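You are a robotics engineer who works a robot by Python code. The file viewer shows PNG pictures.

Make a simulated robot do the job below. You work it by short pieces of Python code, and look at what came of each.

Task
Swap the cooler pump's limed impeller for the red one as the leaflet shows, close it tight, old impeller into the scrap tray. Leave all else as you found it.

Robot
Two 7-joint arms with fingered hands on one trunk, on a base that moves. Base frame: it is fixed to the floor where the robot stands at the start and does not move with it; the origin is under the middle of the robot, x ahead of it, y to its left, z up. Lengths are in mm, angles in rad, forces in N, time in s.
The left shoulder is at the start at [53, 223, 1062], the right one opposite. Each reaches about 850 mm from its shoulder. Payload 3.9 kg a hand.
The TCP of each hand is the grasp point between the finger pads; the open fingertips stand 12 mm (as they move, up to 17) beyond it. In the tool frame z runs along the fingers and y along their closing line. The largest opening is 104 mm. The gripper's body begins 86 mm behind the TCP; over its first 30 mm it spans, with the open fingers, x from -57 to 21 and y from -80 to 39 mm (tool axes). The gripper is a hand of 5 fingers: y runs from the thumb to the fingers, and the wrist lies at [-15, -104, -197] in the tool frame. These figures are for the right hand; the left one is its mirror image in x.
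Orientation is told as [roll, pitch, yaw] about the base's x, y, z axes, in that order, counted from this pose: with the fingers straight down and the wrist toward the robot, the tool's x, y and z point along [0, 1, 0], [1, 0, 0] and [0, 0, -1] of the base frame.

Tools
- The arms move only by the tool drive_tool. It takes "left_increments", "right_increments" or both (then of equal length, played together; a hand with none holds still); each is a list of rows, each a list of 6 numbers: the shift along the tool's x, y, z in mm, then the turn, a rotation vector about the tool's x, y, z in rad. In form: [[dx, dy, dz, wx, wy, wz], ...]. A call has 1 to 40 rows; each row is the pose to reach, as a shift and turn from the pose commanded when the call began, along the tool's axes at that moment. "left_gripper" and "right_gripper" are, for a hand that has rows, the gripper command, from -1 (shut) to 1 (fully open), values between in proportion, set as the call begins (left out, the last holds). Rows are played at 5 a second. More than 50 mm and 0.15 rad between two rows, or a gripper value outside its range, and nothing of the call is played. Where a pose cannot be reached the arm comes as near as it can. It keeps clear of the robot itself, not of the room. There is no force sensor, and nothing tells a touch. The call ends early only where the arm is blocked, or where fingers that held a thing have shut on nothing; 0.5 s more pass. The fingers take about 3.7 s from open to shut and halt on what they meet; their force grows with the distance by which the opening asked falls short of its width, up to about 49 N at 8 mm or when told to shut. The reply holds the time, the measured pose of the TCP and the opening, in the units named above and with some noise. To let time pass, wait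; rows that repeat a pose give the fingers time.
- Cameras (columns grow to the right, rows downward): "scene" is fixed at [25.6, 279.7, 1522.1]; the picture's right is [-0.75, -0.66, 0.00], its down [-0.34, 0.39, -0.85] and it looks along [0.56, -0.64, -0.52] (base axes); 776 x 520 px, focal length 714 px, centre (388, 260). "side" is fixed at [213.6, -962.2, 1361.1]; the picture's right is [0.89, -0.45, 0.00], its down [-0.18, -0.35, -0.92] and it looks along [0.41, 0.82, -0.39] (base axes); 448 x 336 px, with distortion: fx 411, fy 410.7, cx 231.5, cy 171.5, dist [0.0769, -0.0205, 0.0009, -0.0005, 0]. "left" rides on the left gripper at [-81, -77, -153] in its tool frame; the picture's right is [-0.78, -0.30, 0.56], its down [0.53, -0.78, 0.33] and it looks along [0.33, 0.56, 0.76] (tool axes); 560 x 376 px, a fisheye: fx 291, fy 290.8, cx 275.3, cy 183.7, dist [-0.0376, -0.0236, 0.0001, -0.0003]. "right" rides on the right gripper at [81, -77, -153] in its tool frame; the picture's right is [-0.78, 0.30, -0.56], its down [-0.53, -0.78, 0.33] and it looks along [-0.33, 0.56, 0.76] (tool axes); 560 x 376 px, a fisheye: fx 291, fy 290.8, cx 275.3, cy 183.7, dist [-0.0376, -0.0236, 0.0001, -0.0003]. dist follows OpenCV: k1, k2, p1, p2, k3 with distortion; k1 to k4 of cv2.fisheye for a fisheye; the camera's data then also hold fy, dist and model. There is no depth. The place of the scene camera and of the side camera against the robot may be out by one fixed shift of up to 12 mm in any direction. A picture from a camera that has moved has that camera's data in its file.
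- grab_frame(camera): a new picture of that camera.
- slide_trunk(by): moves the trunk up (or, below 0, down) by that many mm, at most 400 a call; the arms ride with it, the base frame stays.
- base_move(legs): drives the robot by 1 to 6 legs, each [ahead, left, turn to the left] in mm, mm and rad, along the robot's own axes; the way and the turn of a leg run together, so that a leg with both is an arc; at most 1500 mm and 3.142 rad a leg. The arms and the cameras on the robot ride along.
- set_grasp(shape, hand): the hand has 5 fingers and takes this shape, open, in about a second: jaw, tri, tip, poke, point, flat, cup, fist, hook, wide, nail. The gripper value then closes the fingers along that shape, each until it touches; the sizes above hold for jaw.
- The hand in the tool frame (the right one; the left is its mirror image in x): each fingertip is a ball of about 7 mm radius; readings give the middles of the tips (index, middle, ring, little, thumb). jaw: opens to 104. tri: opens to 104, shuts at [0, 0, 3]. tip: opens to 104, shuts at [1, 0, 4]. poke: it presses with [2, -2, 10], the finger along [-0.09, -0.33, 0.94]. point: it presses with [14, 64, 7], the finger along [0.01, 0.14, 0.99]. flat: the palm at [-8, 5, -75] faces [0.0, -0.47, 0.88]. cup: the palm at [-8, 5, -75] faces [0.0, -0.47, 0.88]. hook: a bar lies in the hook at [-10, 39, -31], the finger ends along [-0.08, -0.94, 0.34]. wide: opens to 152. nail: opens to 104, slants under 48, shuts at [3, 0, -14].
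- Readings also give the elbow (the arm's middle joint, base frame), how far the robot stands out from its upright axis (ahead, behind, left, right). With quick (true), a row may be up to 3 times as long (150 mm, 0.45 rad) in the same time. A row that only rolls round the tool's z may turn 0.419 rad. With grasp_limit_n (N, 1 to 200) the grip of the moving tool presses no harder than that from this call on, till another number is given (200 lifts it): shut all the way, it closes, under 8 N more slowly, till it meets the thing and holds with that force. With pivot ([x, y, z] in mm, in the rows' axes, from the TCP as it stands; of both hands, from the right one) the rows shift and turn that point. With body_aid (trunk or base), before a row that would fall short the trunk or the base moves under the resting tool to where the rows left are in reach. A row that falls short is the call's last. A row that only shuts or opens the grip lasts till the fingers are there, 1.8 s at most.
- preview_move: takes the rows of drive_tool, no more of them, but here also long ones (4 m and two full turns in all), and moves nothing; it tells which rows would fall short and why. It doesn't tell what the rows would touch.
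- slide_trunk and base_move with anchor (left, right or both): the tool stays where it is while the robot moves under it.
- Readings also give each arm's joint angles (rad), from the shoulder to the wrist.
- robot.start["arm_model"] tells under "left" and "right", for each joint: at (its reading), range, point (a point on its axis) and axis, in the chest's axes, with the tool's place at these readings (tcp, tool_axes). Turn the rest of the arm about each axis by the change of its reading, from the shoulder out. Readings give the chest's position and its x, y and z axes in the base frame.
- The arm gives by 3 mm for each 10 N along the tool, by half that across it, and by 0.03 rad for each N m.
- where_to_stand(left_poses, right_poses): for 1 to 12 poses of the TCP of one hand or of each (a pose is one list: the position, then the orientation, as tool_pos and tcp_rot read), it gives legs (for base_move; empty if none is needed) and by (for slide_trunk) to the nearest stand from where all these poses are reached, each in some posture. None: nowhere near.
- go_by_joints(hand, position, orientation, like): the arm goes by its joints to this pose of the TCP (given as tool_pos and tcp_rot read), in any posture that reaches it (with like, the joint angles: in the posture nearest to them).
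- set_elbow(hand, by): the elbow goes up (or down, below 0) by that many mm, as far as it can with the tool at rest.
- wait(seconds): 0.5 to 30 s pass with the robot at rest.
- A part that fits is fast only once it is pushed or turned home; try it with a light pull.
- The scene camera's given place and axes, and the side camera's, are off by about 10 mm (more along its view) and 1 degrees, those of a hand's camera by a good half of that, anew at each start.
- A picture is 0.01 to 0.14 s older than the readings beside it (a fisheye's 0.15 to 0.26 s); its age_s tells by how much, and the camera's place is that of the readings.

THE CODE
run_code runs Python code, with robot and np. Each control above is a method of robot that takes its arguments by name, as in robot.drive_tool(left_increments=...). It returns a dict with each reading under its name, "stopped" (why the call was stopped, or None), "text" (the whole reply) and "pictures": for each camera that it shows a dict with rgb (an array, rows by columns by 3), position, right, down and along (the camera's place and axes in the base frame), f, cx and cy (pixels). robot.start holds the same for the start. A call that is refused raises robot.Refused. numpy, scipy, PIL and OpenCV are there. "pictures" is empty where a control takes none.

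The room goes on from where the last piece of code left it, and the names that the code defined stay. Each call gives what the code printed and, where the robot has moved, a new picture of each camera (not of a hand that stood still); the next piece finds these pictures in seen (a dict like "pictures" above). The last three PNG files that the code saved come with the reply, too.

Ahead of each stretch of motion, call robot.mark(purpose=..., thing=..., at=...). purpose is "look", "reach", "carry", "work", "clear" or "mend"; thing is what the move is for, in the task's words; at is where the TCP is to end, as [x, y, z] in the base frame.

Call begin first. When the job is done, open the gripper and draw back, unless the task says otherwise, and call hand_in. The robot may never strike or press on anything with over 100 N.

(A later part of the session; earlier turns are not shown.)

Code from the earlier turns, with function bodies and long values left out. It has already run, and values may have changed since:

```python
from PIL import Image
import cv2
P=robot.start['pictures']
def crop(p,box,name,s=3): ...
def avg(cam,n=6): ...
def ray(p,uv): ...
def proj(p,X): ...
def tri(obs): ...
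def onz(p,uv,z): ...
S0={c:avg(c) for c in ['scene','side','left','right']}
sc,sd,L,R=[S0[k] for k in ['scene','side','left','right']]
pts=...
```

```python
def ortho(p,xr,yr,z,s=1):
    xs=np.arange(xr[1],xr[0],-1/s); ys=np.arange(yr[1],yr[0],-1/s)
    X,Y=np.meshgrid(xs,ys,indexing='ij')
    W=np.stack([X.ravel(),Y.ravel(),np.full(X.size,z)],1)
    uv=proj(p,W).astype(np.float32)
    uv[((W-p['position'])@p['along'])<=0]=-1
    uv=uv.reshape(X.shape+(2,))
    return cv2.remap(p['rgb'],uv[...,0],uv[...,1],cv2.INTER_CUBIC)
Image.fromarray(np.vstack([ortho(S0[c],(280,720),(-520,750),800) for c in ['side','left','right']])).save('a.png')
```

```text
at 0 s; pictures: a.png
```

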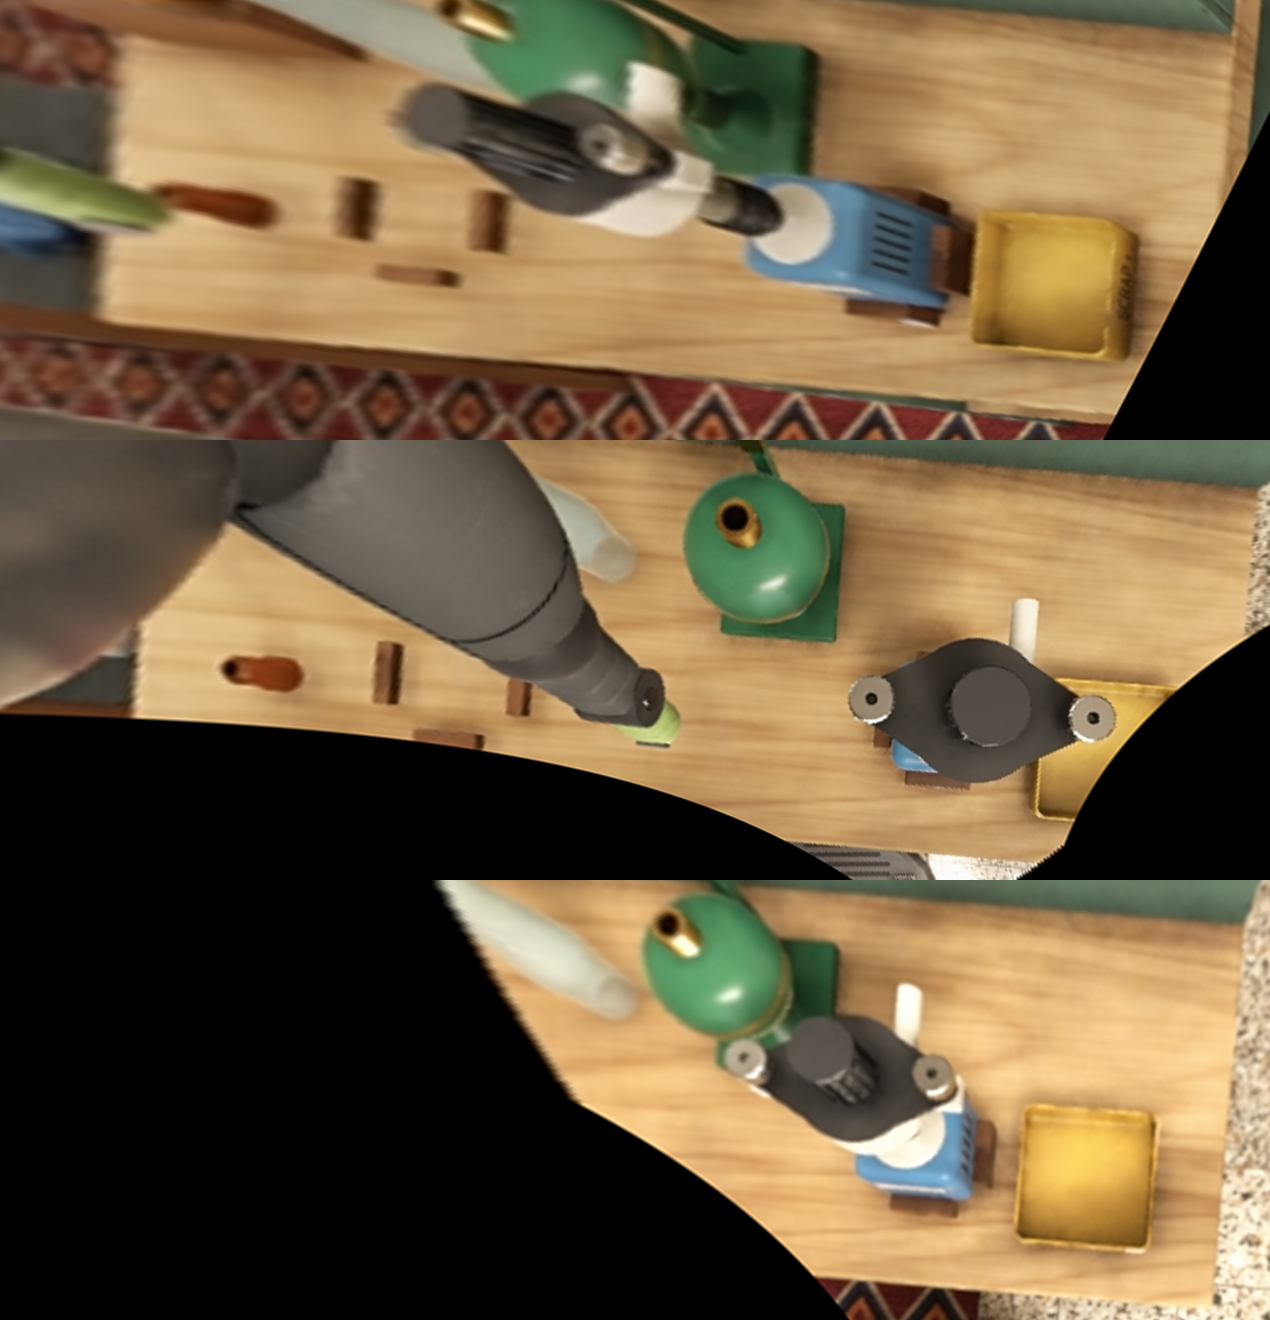

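```python
from scipy.spatial.transform import Rotation as Rot
from scipy.optimize import least_squares
R0=np.array([[0,1,0],[1,0,0],[0,0,-1.]]).T
def RM(rpy): return Rot.from_euler('xyz',rpy).as_matrix()@R0
def RPY(M): return Rot.from_matrix(M@R0.T).as_euler('xyz')
AM=robot.start['arm_model']
def fk(h,q,full=False):
    m=AM[h];Rr=np.eye(3);t=np.zeros(3);ps=[]
    for i in range(7):
        a=np.array(m['axis'][i]);a=a/np.linalg.norm(a);p=np.array(m['point'][i])
        ps.append(Rr@p+t)
        th=q[i]-m['at'][i];Kx=np.array([[0,-a[2],a[1]],[a[2],0,-a[0]],[-a[1],a[0],0]])
        Ri=np.eye(3)+np.sin(th)*Kx+(1-np.cos(th))*Kx@Kx
        t=Rr@(p-Ri@p)+t;Rr=Rr@Ri
    o=(Rr@np.array(m['tcp'])+t,Rr@np.array(m['tool_axes']).T)
    return o+(ps,) if full else o
st=robot.start
Cp=np.array(st['chest position']);Ca=np.array(st['chest axes']).T
def ik(h,pos,M,q0,Cp,Ca,mar=0.03):
    rg=np.array(AM[h]['range']);lo=rg[:,0]+mar;hi=rg[:,1]-mar
    pc=Ca.T@(np.array(pos)-Cp);Mc=Ca.T@M;q0=np.clip(q0,lo+1e-4,hi-1e-4)
    def f(q):
        p,Rr=fk(h,q);return np.r_[(p-pc),300*Rot.from_matrix(Rr@Mc.T).as_rotvec(),0.5*(q-q0)]
    r=least_squares(f,q0,bounds=(lo,hi),max_nfev=40)
    return r.x,np.linalg.norm(r.fun[:6])
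for dz,Cx in [(0,Ca),(190,np.eye(3))]:
  for h,pos in [('right',[437,-246,995]),('left',[447,-126,995])]:
    print(dz,h)
    for sg in [1,-1]:
        q=np.array(st[h+'_joint angles'])
        for a in range(0,151,30):
            q,e=ik(h,pos,RM([0,0,np.radians(a*sg)]),q,Cp+[0,0,dz],Cx)
            print('  ',a*sg,round(e,1),q.round(2))
print(robot.where_to_stand(right_poses=[[437,-246,995,0,0,a] for a in (-1,0,1)],left_poses=[[447,-126,995,0,0,a] for a in (-1,0,1)]))
print(robot.where_to_stand(right_poses=[[437,-246,995,0,0,a] for a in (-.5,0,1.2)],left_poses=[[447,-126,995,0,0,a] for a in (-1.2,0,.5)]))
```

```text
0 right
   0 0.0 [ 1.71  1.12 -1.05  2.24  1.3  -1.67  1.03]
   30 0.0 [ 1.53  1.19 -0.86  2.13  1.54 -1.46  0.4 ]
   60 0.0 [ 1.45  1.14 -0.79  1.95  1.82 -1.48 -0.22]
   90 0.0 [ 1.45  0.99 -0.76  1.73  2.   -1.71 -0.72]
   120 0.0 [ 1.53  0.84 -0.84  1.54  2.11 -1.98 -1.15]
   150 0.0 [ 2.    0.8  -1.6   1.42  2.38 -1.98 -1.78]
   0 0.0 [ 1.71  1.12 -1.05  2.24  1.3  -1.67  1.03]
   -30 0.0 [ 1.87  0.97 -1.25  2.23  1.24 -1.97  1.61]
   -60 0.0 [ 2.28  0.8  -1.77  2.1   1.49 -1.98  2.2 ]
   -90 0.0 [ 2.42  0.63 -2.03  1.9   1.79 -1.98  2.63]
   -120 0.0 [ 2.47  0.51 -2.22  1.69  2.1  -1.96  2.97]
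   -150 50.1 [ 2.51  0.34 -2.54  1.34  2.45 -1.96  2.97]
0 left
   0 0.0 [ 1.82 -0.09 -1.25  1.63  1.01 -1.92  1.53]
   30 0.0 [ 2.05 -0.21 -1.48  1.41  1.31 -1.98  2.03]
   60 0.2 [ 2.24 -0.37 -1.75  1.1   1.73 -1.98  2.37]
   90 33.1 [ 2.3  -0.37 -1.91  1.02  2.1  -1.98  2.77]
   120 64.0 [ 2.35 -0.37 -2.17  0.87  2.53 -1.98  2.97]
   150 140.5 [ 2.32 -0.37 -2.48  0.73  2.83 -1.98  2.97]
   0 0.0 [ 1.82 -0.09 -1.25  1.63  1.01 -1.92  1.53]
   -30 0.0 [ 1.76  0.05 -1.19  1.72  1.08 -1.65  1.04]
   -60 0.0 [ 1.67  0.1  -1.09  1.66  1.27 -1.47  0.44]
   -90 0.0 [ 1.61  0.05 -0.99  1.47  1.52 -1.5  -0.21]
   -120 0.0 [ 1.62 -0.08 -0.92  1.17  1.71 -1.7  -0.8 ]
   -150 0.0 [ 1.74 -0.23 -1.    0.8   1.87 -1.95 -1.39]
190 right
   0 0.0 [ 1.12  1.19 -1.34  2.31  0.73 -1.25  1.22]
   30 0.0 [ 1.14  1.3  -1.34  2.2   1.08 -0.88  0.49]
   60 0.0 [ 1.1   1.26 -1.26  2.01  1.64 -0.88 -0.41]
   90 0.0 [ 1.1   1.13 -1.19  1.79  1.93 -1.19 -1.06]
   120 0.0 [ 1.16  0.96 -1.21  1.6   2.   -1.54 -1.51]
   150 0.0 [ 1.25  0.81 -1.3   1.49  1.97 -1.81 -1.9 ]
   0 0.0 [ 1.12  1.19 -1.34  2.31  0.73 -1.25  1.22]
   -30 0.0 [ 1.12  1.   -1.33  2.3   0.66 -1.73  1.72]
   -60 0.0 [ 1.33  0.83 -1.54  2.16  0.89 -1.98  2.3 ]
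   -90 0.0 [ 1.55  0.69 -1.77  1.96  1.29 -1.98  2.82]
   -120 44.1 [ 1.58  0.64 -1.8   1.61  1.57 -1.98  2.97]
   -150 70.9 [ 1.93  0.36 -2.54  1.29  2.34 -1.63  2.97]
190 left
   0 0.0 [ 1.3  -0.03 -1.53  1.7   0.66 -1.74  1.63]
   30 0.0 [ 1.34 -0.2  -1.57  1.48  0.78 -1.98  2.07]
   60 0.0 [ 1.51 -0.35 -1.74  1.18  1.22 -1.98  2.54]
   90 22.7 [ 1.56 -0.37 -1.8   1.02  1.55 -1.98  2.94]
   120 77.1 [ 1.56 -0.37 -1.87  0.68  1.83 -1.98  2.97]
   150 141.6 [ 1.72 -0.37 -2.54  0.61  2.76 -1.8   2.97]
   0 0.0 [ 1.3  -0.03 -1.53  1.7   0.66 -1.74  1.63]
   -30 0.0 [ 1.33  0.12 -1.54  1.79  0.75 -1.38  1.18]
   -60 0.0 [ 1.33  0.22 -1.51  1.74  1.03 -1.07  0.53]
   -90 0.0 [ 1.27  0.19 -1.39  1.54  1.44 -1.07 -0.29]
   -120 0.0 [ 1.28  0.07 -1.34  1.26  1.75 -1.32 -0.99]
   -150 0.0 [ 1.34 -0.13 -1.39  0.91  1.9  -1.62 -1.57]
{'stopped': None, 'text': 'legs: [[0.0, -75.0, 0.0]]\nby: 0.0', 'legs': [[0.0, -75.0, 0.0]], 'by': 0.0, 'pictures': {}}
{'stopped': None, 'text': 'legs: []\nby: 0.0', 'legs': [], 'by': 0.0, 'pictures': {}}
at 0 s; pictures: scene, side
```

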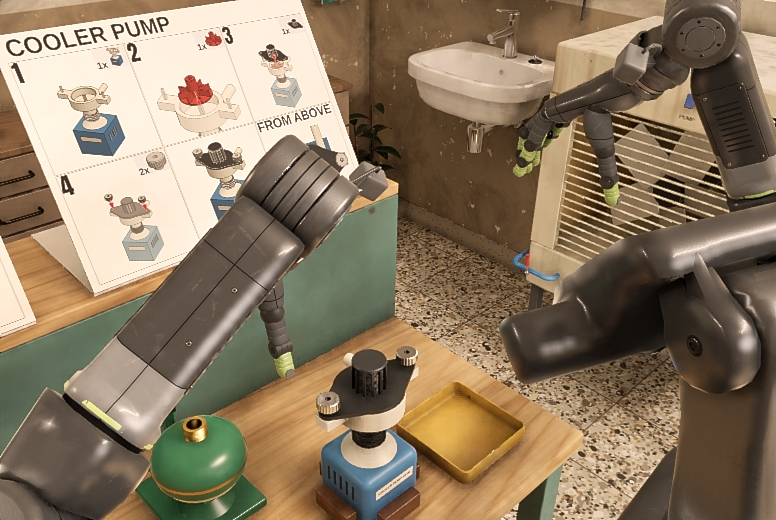

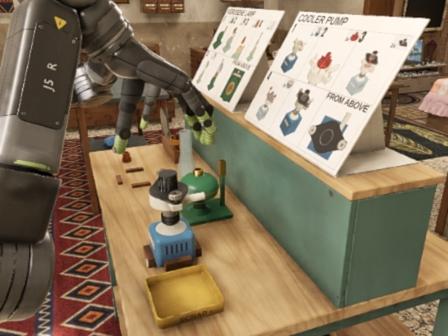

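```python
g=robot.grab_frame(camera='left');print(g.keys())
fs=[robot.grab_frame(camera='left')['pictures']['left'] for _ in range(6)]
for f in fs: print(f['position'],f['along'],f['right'],f['rgb'][100,100])
TC={}
for h in ['left','right']:
    M=RM(st[h+'_tcp_rot']);p=P[h]
    TC[h]=(M.T@(p['position']-st[h+'_tool_pos']),M.T@np.array([p['right'],p['down'],p['along']]).T)
    print(h,TC[h][0].round(2),TC[h][1].T.round(4))
print(robot.preview_move(left_increments=[[-75,-54,85,0,0,1.0],[-75,-54,85,0,0,2.4],[-75,-54,85,0,0,0],[-75,-54,85,0,0,-0.5],[-75,-54,85,0,0,-0.8],[-75,-54,85,0,0,-1.0]])['text'])
```

```text
dict_keys(['stopped', 'text', 'taken', 'pictures'])
[ 420.9 -135.1 1233.4] [ 0.5586  0.3377 -0.7576] [-0.2909 -0.7756 -0.5601] [ 72 100  68]
[ 420.9 -135.1 1233.4] [ 0.5586  0.3377 -0.7576] [-0.2909 -0.7756 -0.5601] [ 76 104  73]
[ 420.9 -135.1 1233.4] [ 0.5586  0.3377 -0.7576] [-0.2909 -0.7756 -0.5601] [72 99 69]
[ 420.9 -135.1 1233.4] [ 0.5586  0.3377 -0.7576] [-0.2909 -0.7756 -0.5601] [ 78 108  75]
[ 420.9 -135.1 1233.4] [ 0.5586  0.3377 -0.7576] [-0.2909 -0.7756 -0.5601] [ 73 101  70]
[ 420.9 -135.1 1233.4] [ 0.5586  0.3377 -0.7576] [-0.2909 -0.7756 -0.5601] [71 99 69]
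left [ -81.52  -77.77 -152.68] [[-0.7764 -0.2939  0.5574]
 [ 0.5334 -0.7776  0.333 ]
 [ 0.3356  0.5559  0.7605]]
right [  80.49  -77.26 -151.57] [[-0.7763  0.2953 -0.5569]
 [-0.534  -0.7774  0.3323]
 [-0.3347  0.5553  0.7613]]
every row is in reach
left fingertips at the last pose, as now bent (base frame): [[481.0, -80.0, 991.0], [467.0, -70.0, 990.0], [454.0, -60.0, 994.0], [439.0, -55.0, 1013.0], [413.0, -175.0, 992.0]]
at 0 s; pictures: scene, side
```

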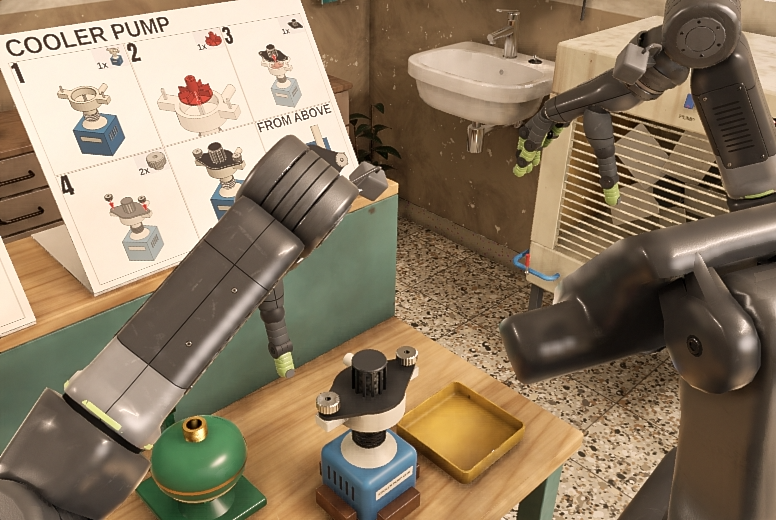

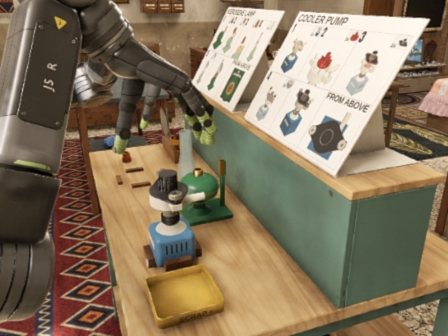

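```python
from scipy.spatial.transform import Slerp
CMD={h:[np.array(st[h+'_tool_pos'],float),RM([0,0,0])] for h in ['left','right']}
LOG=[];LAST=st
def Y(deg,r=0,p=0): return RM([np.radians(r),np.radians(p),np.radians(deg)])
def G(mm): return float(np.clip(mm/52-1,-1,1))
def mkrows(h,wps):
    p0,M0=CMD[h];rows=[];pa,Ma=p0,M0
    for w in wps:
        pb=np.array(w[0],float);Mb=w[1] if w[1] is not None else Ma
        stp=w[2] if len(w)>2 else 35
        rv=Rot.from_matrix(Ma.T@Mb).as_rotvec()
        ast=w[3] if len(w)>3 else 0.14
        n=max(1,int(np.ceil(max(np.linalg.norm(pb-pa)/stp,np.linalg.norm(rv)/ast)-1e-6)))
        for i in range(1,n+1):
            p=pa+(pb-pa)*i/n;M=Ma@Rot.from_rotvec(rv*i/n).as_matrix()
            rows.append([float(x) for x in np.r_[M0.T@(p-p0),Rot.from_matrix(M0.T@M).as_rotvec()]])
        pa,Ma=pb,Mb
    return rows,pa,Ma
def show(r,h):
    print(h,'t',r['t'],'stop',r['stopped'],'pos',r[h+'_tool_pos'],'cmd',CMD[h][0].round(1),'rot',np.degrees(r[h+'_tcp_rot']).round(1),'cmd',np.degrees(RPY(CMD[h][1])).round(1),'open',r[h+'_opening'])
def go(h,wps,g=None,**kw):
    global LAST
    rows,p,M=mkrows(h,wps)
    a={h+'_increments':rows}
    if g is not None:a[h+'_gripper']=g
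    r=robot.drive_tool(**a,**kw);LAST=r
    CMD[h]=[p,M];LOG.append((h,p,M,r))
    show(r,h)
    if r['stopped']: print(r['text']); raise RuntimeError('stopped')
    return r
def prev(h,wps): print(robot.preview_move(**{h+'_increments':mkrows(h,wps)[0]})['text'])
robot.mark(purpose='reach',thing='left thumb nut of the pump cover',at=[445,-128,995])
r=robot.set_grasp(shape='tri',hand='left');print(r['left_fingertips'])
r=go('left',[([470,-90,1068],Y(-28))],g=G(48));L1=avg('left');A1=avg('scene');B1=avg('side')
r=go('left',[([447,-122,1050],Y(-55))]);L2=avg('left');A2=avg('scene');B2=avg('side')
print(r['text'])
crop(L1,(0,0,560,376),'a.png',2.5);crop(L2,(0,0,560,376),'b.png',2.5);crop(A2,(220,220,480,460),'c.png',5)
```

```text
[[-8.2, 58.4, 3.1], [8.8, 58.9, 3.3], [24.9, -7.4, -50.5], [37.0, -8.2, -56.3], [0.8, -58.9, 2.2]]
left t 2.9 stop None pos [469.3, -88.1, 1065.4] cmd [ 470.  -90. 1068.] rot [  0.4  -0.1 -27.8] cmd [  0.   0. -28.] open 47.7
left t 4.2 stop None pos [447.5, -121.2, 1047.2] cmd [ 447. -122. 1050.] rot [  0.6   0.2 -54.9] cmd [  0.   0. -55.] open 47.7
t: 4.2
left_tool_pos: [447.5, -121.2, 1047.2]
left_tcp_rot: [0.01, 0.004, -0.959]
left_opening: 47.7
left_shape: tri
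left_fingertips: [[-8.9, 31.2, 4.1], [9.1, 30.8, 3.6], [24.5, -7.3, -54.3], [35.7, -8.0, -61.6], [-0.2, -32.0, 3.0]]
left_joint angles: [1.806, 0.175, -1.087, 1.674, 1.368, -1.491, 0.525]
left_elbow: [375.9, 262.3, 1099.0]
right_tool_pos: [367.3, -429.0, 1169.8]
right_tcp_rot: [-0.005, -0.008, -0.004]
right_opening: 103.9
right_shape: jaw
right_fingertips: [[4.8, 58.4, 2.3], [-11.3, 59.3, 4.7], [-27.9, 58.7, -0.1], [-43.9, 57.2, -18.7], [0.2, -59.5, 2.4]]
right_joint angles: [2.089, 1.272, -0.836, 1.81, 1.576, -2.047, 0.494]
right_elbow: [152.3, -532.8, 1114.6]
left joints allow a turn about the tool's z of: [1.745, -1.92]
trunk travel left (down, up): [-185.0, 206.0]
robot x, y, heading: [1.6, -0.0, 0.0]
stands out: [511.0, 422.0, 306.0, 626.0]
chest position: [11.2, -21.1, 1069.7]
chest axes: [[0.9887, 0.0033, -0.1497], [-0.0003, 0.9998, 0.0202], [0.1497, -0.02, 0.9885]]
at 4 s; pictures: scene, left, side, a.png, b.png, c.png
```

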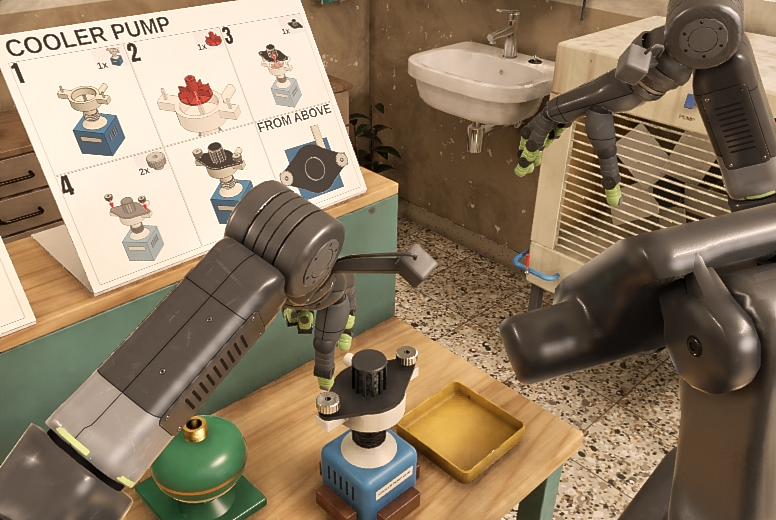

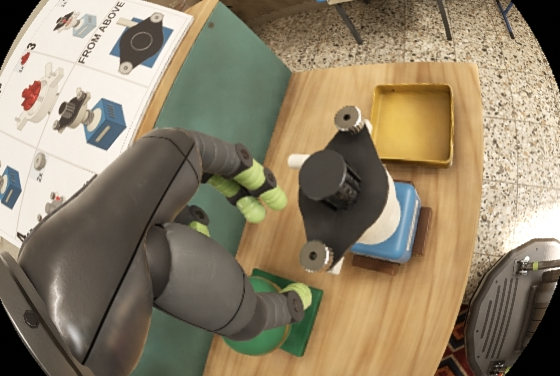

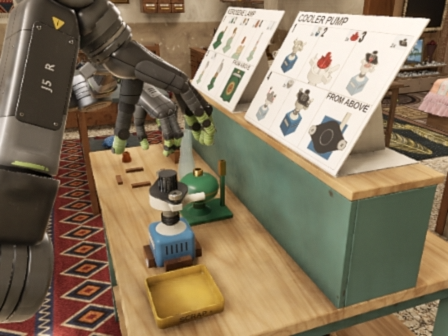

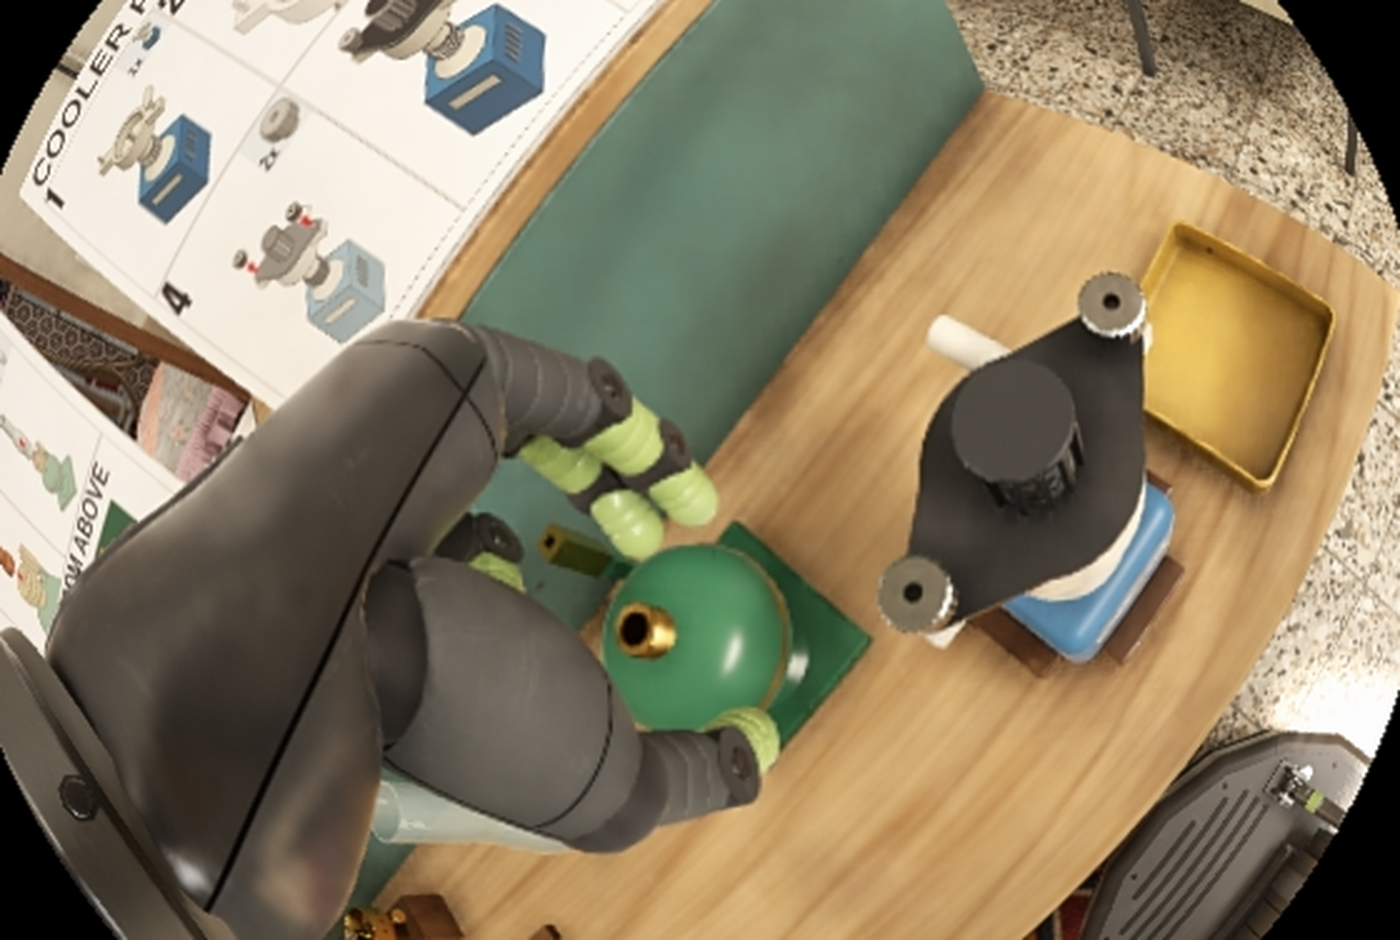

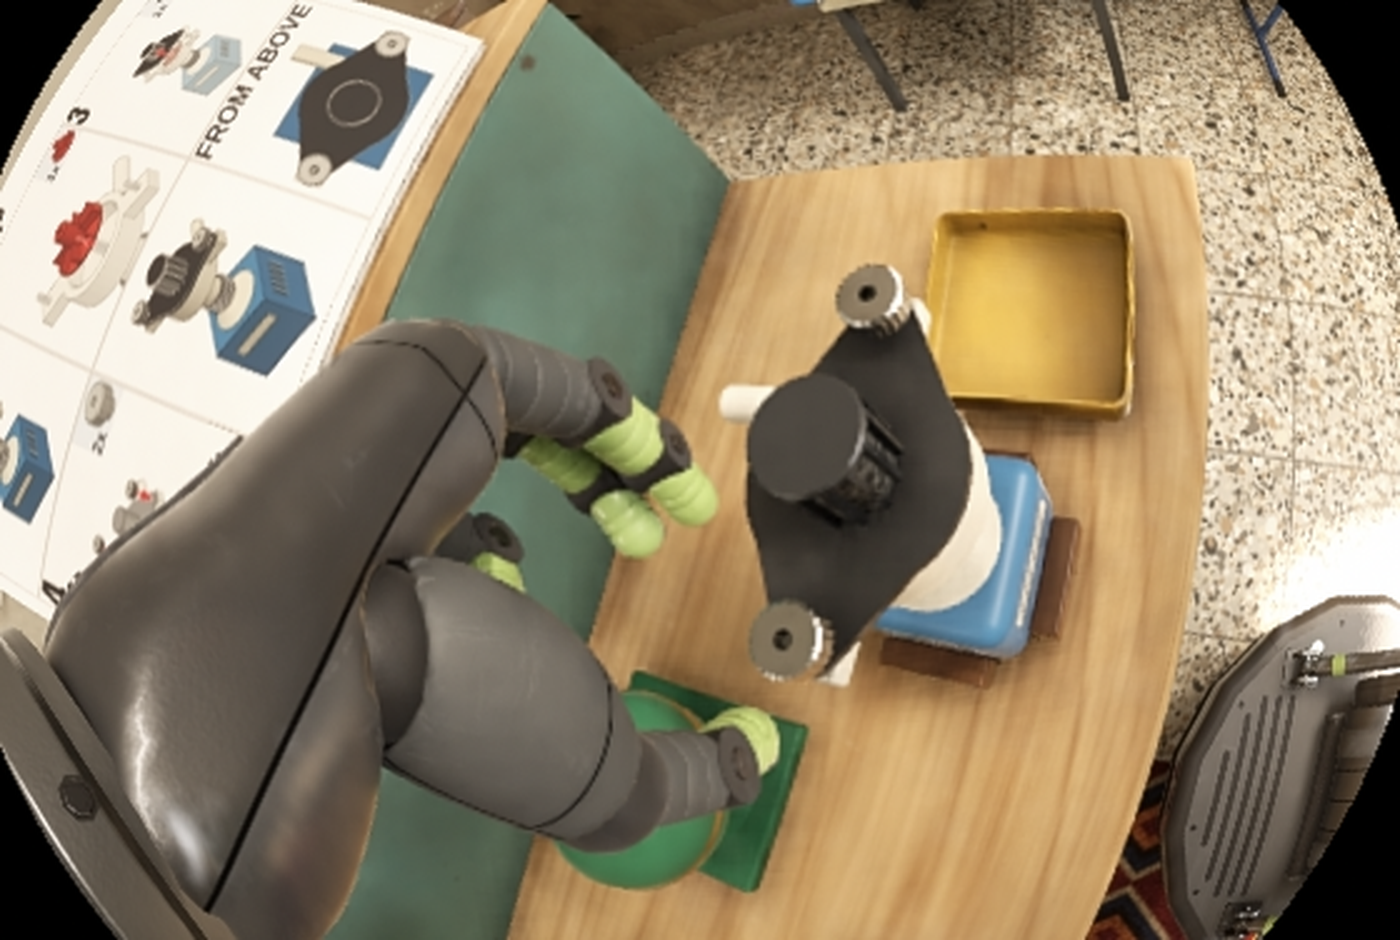

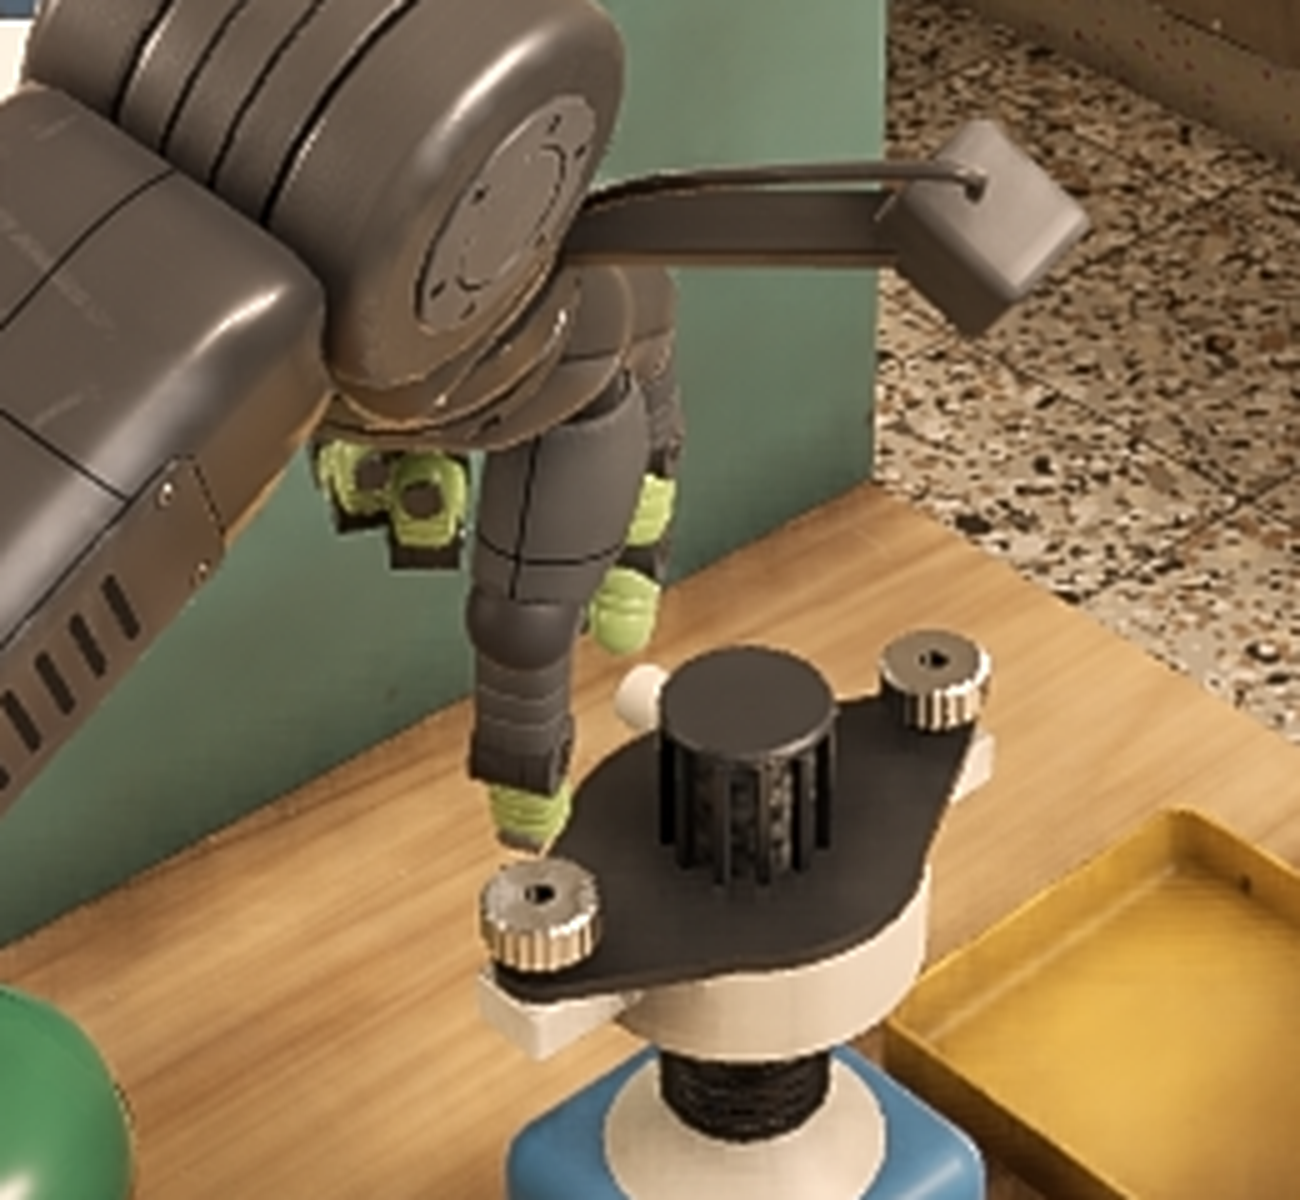

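```python
def dark(p,uv,rad=5):
    g=p['rgb'].astype(float).mean(2);u,v=uv
    for _ in range(3):
        yy,xx=np.mgrid[int(v)-rad-1:int(v)+rad+3,int(u)-rad-1:int(u)+rad+3]
        xx=np.clip(xx,0,g.shape[1]-1);yy=np.clip(yy,0,g.shape[0]-1)
        m=np.hypot(xx-u,yy-v)<=rad;vals=g[yy,xx];lo=vals[m].min();hi=np.median(vals[m&(np.hypot(xx-u,yy-v)>rad-1.5)])
        w=np.clip(lo+0.65*(hi-lo)-vals,0,None)*m
        u,v=(w*xx).sum()/w.sum(),(w*yy).sum()/w.sum()
    return (u,v)
def U(x,y,s,ox=0,oy=0): return (ox+x/s-.5,oy+y/s-.5)
FR={'L0':('left',L),'L1':('left',L1),'L2':('left',L2),'R0':('right',R),'sc':('scene',sc),'sd':('side',sd)}
OB=[]
def add(n,**k):
    for f,uv in k.items(): OB.append((n,f,uv))
def addd(n,**k):
    for f,uv in k.items(): OB.append((n,f,dark(FR[f][1],uv,3 if f=='sd' else (4 if f in('sc','R0') else 6))))
addd('nutL',L0=U(1203,751,2.8),L1=U(912,593,2.5),L2=U(783,638,2.5),R0=U(120,238,2.8),sc=U(239,394,5,280,320))
addd('nutR',L0=U(1521,548,2.8),L1=U(1110,301,2.5),L2=U(866,293,2.5),R0=U(263,374,2.8),sc=U(634,159,5,280,320),sd=U(813,838,9,85,100))
add('knob',L0=U(1387,638,2.8),L1=U(1013,419,2.5),L2=U(806,437,2.5),R0=U(183,272,2.8),sc=U(448,200,5,280,320),sd=U(745,660,9,85,100))
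add('lamp',L0=U(870,600,2.8),L1=U(635,628,2.5),R0=U(178,105,2.8),sc=U(389,850,2),sd=U(1018,626,9,85,100))
add('wallc',L0=U(1441,157,2.8),L1=U(984,88,2.5),L2=U(729,180,2.5),R0=U(690,455,2.8),sc=U(872,482,5,220,220),sd=U(1015,434,4,85,200))
add('lampb1',L0=U(1099,693,2.8),L1=U(872,637,2.5),L2=U(807,727,2.5),sc=U(533,1001,2))
add('lampb2',L0=U(1012,491,2.8),L1=U(734,521,2.5),L2=U(635,671,2.5),R0=U(278,197,2.8))
addd('spot',L2=U(528,63,2.5),R0=U(796,258,2.8),sc=U(743,421,2),sd=U(1003,773,4,80,0))
add('tspot',L1=U(1210,249,2.5),L2=U(983,227,2.5),sc=U(944,383,5,280,320))
add('post',L0=U(809,458,2.8),L1=U(550,541,2.5),R0=U(254,46,2.8),sd=U(1236,546,9,85,100))
# automatic matches between hand frames
def automatch(fa,fb,maxn=60,tol=4):
    pa,pb=FR[fa][1],FR[fb][1]
    sift=cv2.SIFT_create(contrastThreshold=0.02)
    def kd(p):
        g=cv2.resize(cv2.cvtColor(p['rgb'],cv2.COLOR_RGB2GRAY),None,fx=2,fy=2,interpolation=cv2.INTER_CUBIC);return sift.detectAndCompute(g,None)
    (ka,da),(kb,db)=kd(pa),kd(pb)
    ms=sorted([m for m,n in cv2.BFMatcher().knnMatch(da,db,k=2) if m.distance<0.65*n.distance],key=lambda m:m.distance);c=0;used=set()
    for m in ms:
        ua=(np.array(ka[m.queryIdx].pt)+.25)/2-.5;ub=(np.array(kb[m.trainIdx].pt)+.25)/2-.5
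        key=tuple((ua//14).astype(int))
        if np.linalg.norm(ua-ub)<12 or key in used: continue
        X,e=tri([(pa,ua),(pb,ub)]);d=np.linalg.norm(X-pa['position'])
        if d<205 or d>3000 or (X-pa['position'])@pa['along']<0 or max(e)/d*291>tol: continue
        used.add(key);n=f'_{fa}{fb}{c}';OB.append((n,fa,tuple(ua)));OB.append((n,fb,tuple(ub)));c+=1
        if c>=maxn:break
    return c
print(automatch('L0','L1'),automatch('L1','L2'),automatch('L0','L2'))
def adj(p,d):
    q=dict(p);B=np.array([p['right'],p['down'],p['along']]).T
    q['position']=p['position']+B@d[:3];B=B@Rot.from_rotvec(np.array(d[3:])/1000).as_matrix()
    q['right'],q['down'],q['along']=B.T;return q
CAL={c:np.zeros(6) for c in ['left','right','scene','side']};PT={};FD={}
KN=[] # known base points: (frame, X, uv, sigma)
from scipy.sparse import lil_matrix
def BA():
    cams=list(CAL);frs=[f for f in FR if FR[f][0] in('left','right')];names=sorted({o[0] for o in OB})
    X0=[tri([(adj(FR[f][1],CAL[FR[f][0]]),uv) for n,f,uv in OB if n==nm])[0] for nm in names]
    x0=np.r_[np.concatenate([CAL[c] for c in cams]),np.zeros(6*len(frs)),np.ravel(X0)];n0=24+6*len(frs)
    sig=np.r_[[3.5]*3+[6]*3,[3.5]*3+[6]*3,[10]*3+[12]*3,[10]*3+[12]*3,([.4]*3+[2]*3)*len(frs)]
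    by={f:[(names.index(n),uv,.4 if (n[0]=='_' or n[:3] in('nut','stu')) else 1.) for n,ff,uv in OB if ff==f] for f in FR}
    def cam(x,f):
        c,p=FR[f]
        if f in frs: i=24+6*frs.index(f);p=adj(p,x[i:i+6])
        i=6*cams.index(c);return adj(p,x[i:i+6])
    def rob(r): return r/(1+(r/2)**2)**.25
    def F(x):
        X=x[n0:].reshape(-1,3);o=[x[:n0]/sig]
        for f,l in by.items():
            if l:o.append(rob(((proj(cam(x,f),X[[a[0] for a in l]]).reshape(-1,2)-np.array([a[1] for a in l]))/np.array([a[2] for a in l])[:,None]).ravel()))
        for f,Xk,uv,s in KN:
            c,p=FR[f];i=6*cams.index(c);o.append((proj(adj(p,x[i:i+6]),Xk)-uv)/s)
        return np.concatenate(o)
    r=least_squares(F,x0,x_scale='jac',max_nfev=25)
    cov=np.linalg.pinv(r.jac.T@r.jac);sdv=np.sqrt(np.diag(cov));x=r.x
    for i,c in enumerate(cams): CAL[c]=x[6*i:6*i+6];print(c,CAL[c].round(1),sdv[6*i:6*i+6].round(1))
    for i,f in enumerate(frs): FD[f]=x[24+6*i:30+6*i]
    print('rms',np.sqrt(np.mean(r.fun**2)))
    for i,n in enumerate(names):
        PT[n]=x[n0+3*i:n0+3*i+3]
        if n[0]!='_':print(n,PT[n].round(1),sdv[n0+3*i:n0+3*i+3].round(1),[(f,round(float(np.linalg.norm(proj(cam(x,f),PT[n])-uv)),1)) for nn,f,uv in OB if nn==n])
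BA()
for (h,p,M,r),f in zip(LOG,[L1,L2]):
    M=RM(r['left_tcp_rot']);print(M.T@(f['position']-r['left_tool_pos']),M.T@(r['pictures']['left']['position']-r['left_tool_pos']) if 'left' in r['pictures'] else None)
```

```text
43 60 0
left [-6.3 -5.7 10.9 -4.1 -1.   3.9] [1.7 1.3 2.1 3.2 2.9 3.5]
right [ 0.7 -5.2 -2.6 -0.5 -0.3  7.9] [2.6 2.3 2.4 4.4 4.3 4.1]
scene [ -2.8   0.9   2.    9.5   6.4 -14.5] [3.5 4.4 6.  4.7 4.7 4.9]
side [-2.1  8.2 -1.8  3.6 -1.  -7.1] [6.1 6.2 7.7 6.8 6.7 6.1]
rms 0.5833968922949943
knob [ 450.  -179.7 1016. ] [1.2 1.6 3.5] [('L0', 0.1), ('L1', 0.2), ('L2', 1.1), ('R0', 1.4), ('sc', 1.4), ('sd', 2.2)]
lamp [579.8 -29.3 943.8] [2.2 1.5 4.2] [('L0', 0.4), ('L1', 0.5), ('R0', 0.5), ('sc', 0.3), ('sd', 1.0)]
lampb1 [527.2 -79.5 816.3] [2.2 1.6 5.4] [('L0', 0.2), ('L1', 0.8), ('L2', 1.0), ('sc', 0.8)]
lampb2 [649.2 -89.6 826.2] [4.9 2.  7.7] [('L0', 0.7), ('L1', 0.4), ('L2', 0.3), ('R0', 0.2)]
nutL [ 455.  -120.3  997.7] [1.1 1.1 3.4] [('L0', 0.7), ('L1', 0.1), ('L2', 0.3), ('R0', 0.1), ('sc', 0.1)]
nutR [ 444.  -238.7  998.1] [1.2 1.9 3.3] [('L0', 0.5), ('L1', 0.4), ('L2', 0.3), ('R0', 0.6), ('sc', 0.1), ('sd', 1.0)]
post [648.7 -34.1 956.6] [3.7 2.3 5. ] [('L0', 0.5), ('L1', 0.6), ('R0', 0.8), ('sd', 0.3)]
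spot [ 679.5 -435.4 1028.7] [3.3 3.2 3.6] [('L2', 0.5), ('R0', 0.6), ('sc', 0.3), ('sd', 1.3)]
tspot [ 451.1 -394.8  822. ] [2.9 5.7 7.4] [('L1', 0.4), ('L2', 0.4), ('sc', 0.2)]
wallc [ 676.7 -491.   807. ] [3.5 3.8 5.1] [('L0', 2.3), ('L1', 0.4), ('L2', 0.8), ('R0', 1.3), ('sc', 0.7), ('sd', 0.7)]
[ -81.2696308   -76.79750711 -153.52654497] None
[ -80.93189833  -77.7502279  -151.90710942] None
at 4 s; pictures: none, as the robot has not moved
```

```python
def draw(p,box,name,s,pts=[],circ=[],balls=[]):
    im=np.array(Image.fromarray(p['rgb']).crop(box).resize((int((box[2]-box[0])*s),int((box[3]-box[1])*s)),Image.LANCZOS))
    def T(q,X): return ((proj(q,X).reshape(-1,2)+.5-box[:2])*s)
    for q,X,c in pts:
        u=T(q,X)[0];cv2.drawMarker(im,(int(u[0]),int(u[1])),c,cv2.MARKER_CROSS,14,1)
    th=np.linspace(0,2*np.pi,60)
    for q,X,rad,c in circ:
        cv2.polylines(im,[T(q,np.array(X)+rad*np.stack([np.cos(th),np.sin(th),0*th],1)).astype(np.int32)],True,c,1)
    for q,X,rad,c in balls:
        d=np.array(X)-q['position'];a=np.cross(d,[1,0,0.1]);a/=np.linalg.norm(a);b=np.cross(d,a);b/=np.linalg.norm(b)
        cv2.polylines(im,[T(q,np.array(X)+rad*(np.outer(np.cos(th),a)+np.outer(np.sin(th),b))).astype(np.int32)],True,c,1)
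    Image.fromarray(im).save(name)
TCn={'left':(np.array([-81,-77.2,-152.7]),TC['left'][1]),'right':(np.array([81,-77.2,-152.7]),TC['right'][1])}
def toolpose(h,p):
    B=np.array([p['right'],p['down'],p['along']]).T;M=B@TCn[h][1].T
    return p['position']-M@TCn[h][0],M
tp,tM=toolpose('left',L2);tips=[tp+tM@np.array(LAST['left_fingertips'][i]) for i in (0,1,4)]
q=adj(L2,CAL['left'])
draw(L2,(210,140,360,330),'a.png',6,balls=[(L2,t,7,(255,0,0)) for t in tips]+[(q,t,7,(0,0,255)) for t in tips])
tp,tM=toolpose('right',R);tipsr=[tp+tM@np.array(st['right_fingertips'][i]) for i in (0,1,2,4)]
q=adj(R,CAL['right'])
draw(R,(210,130,400,360),'b.png',5,balls=[(R,t,7,(255,0,0)) for t in tipsr]+[(q,t,7,(0,0,255)) for t in tipsr])
q=adj(A2,CAL['scene'])
draw(A2,(290,130,650,430),'c.png',4,balls=[(A2,t,7,(255,0,0)) for t in tips+tipsr]+[(q,t,7,(0,0,255)) for t in tips+tipsr])
```

```text
at 4 s; pictures: a.png, b.png, c.png
```

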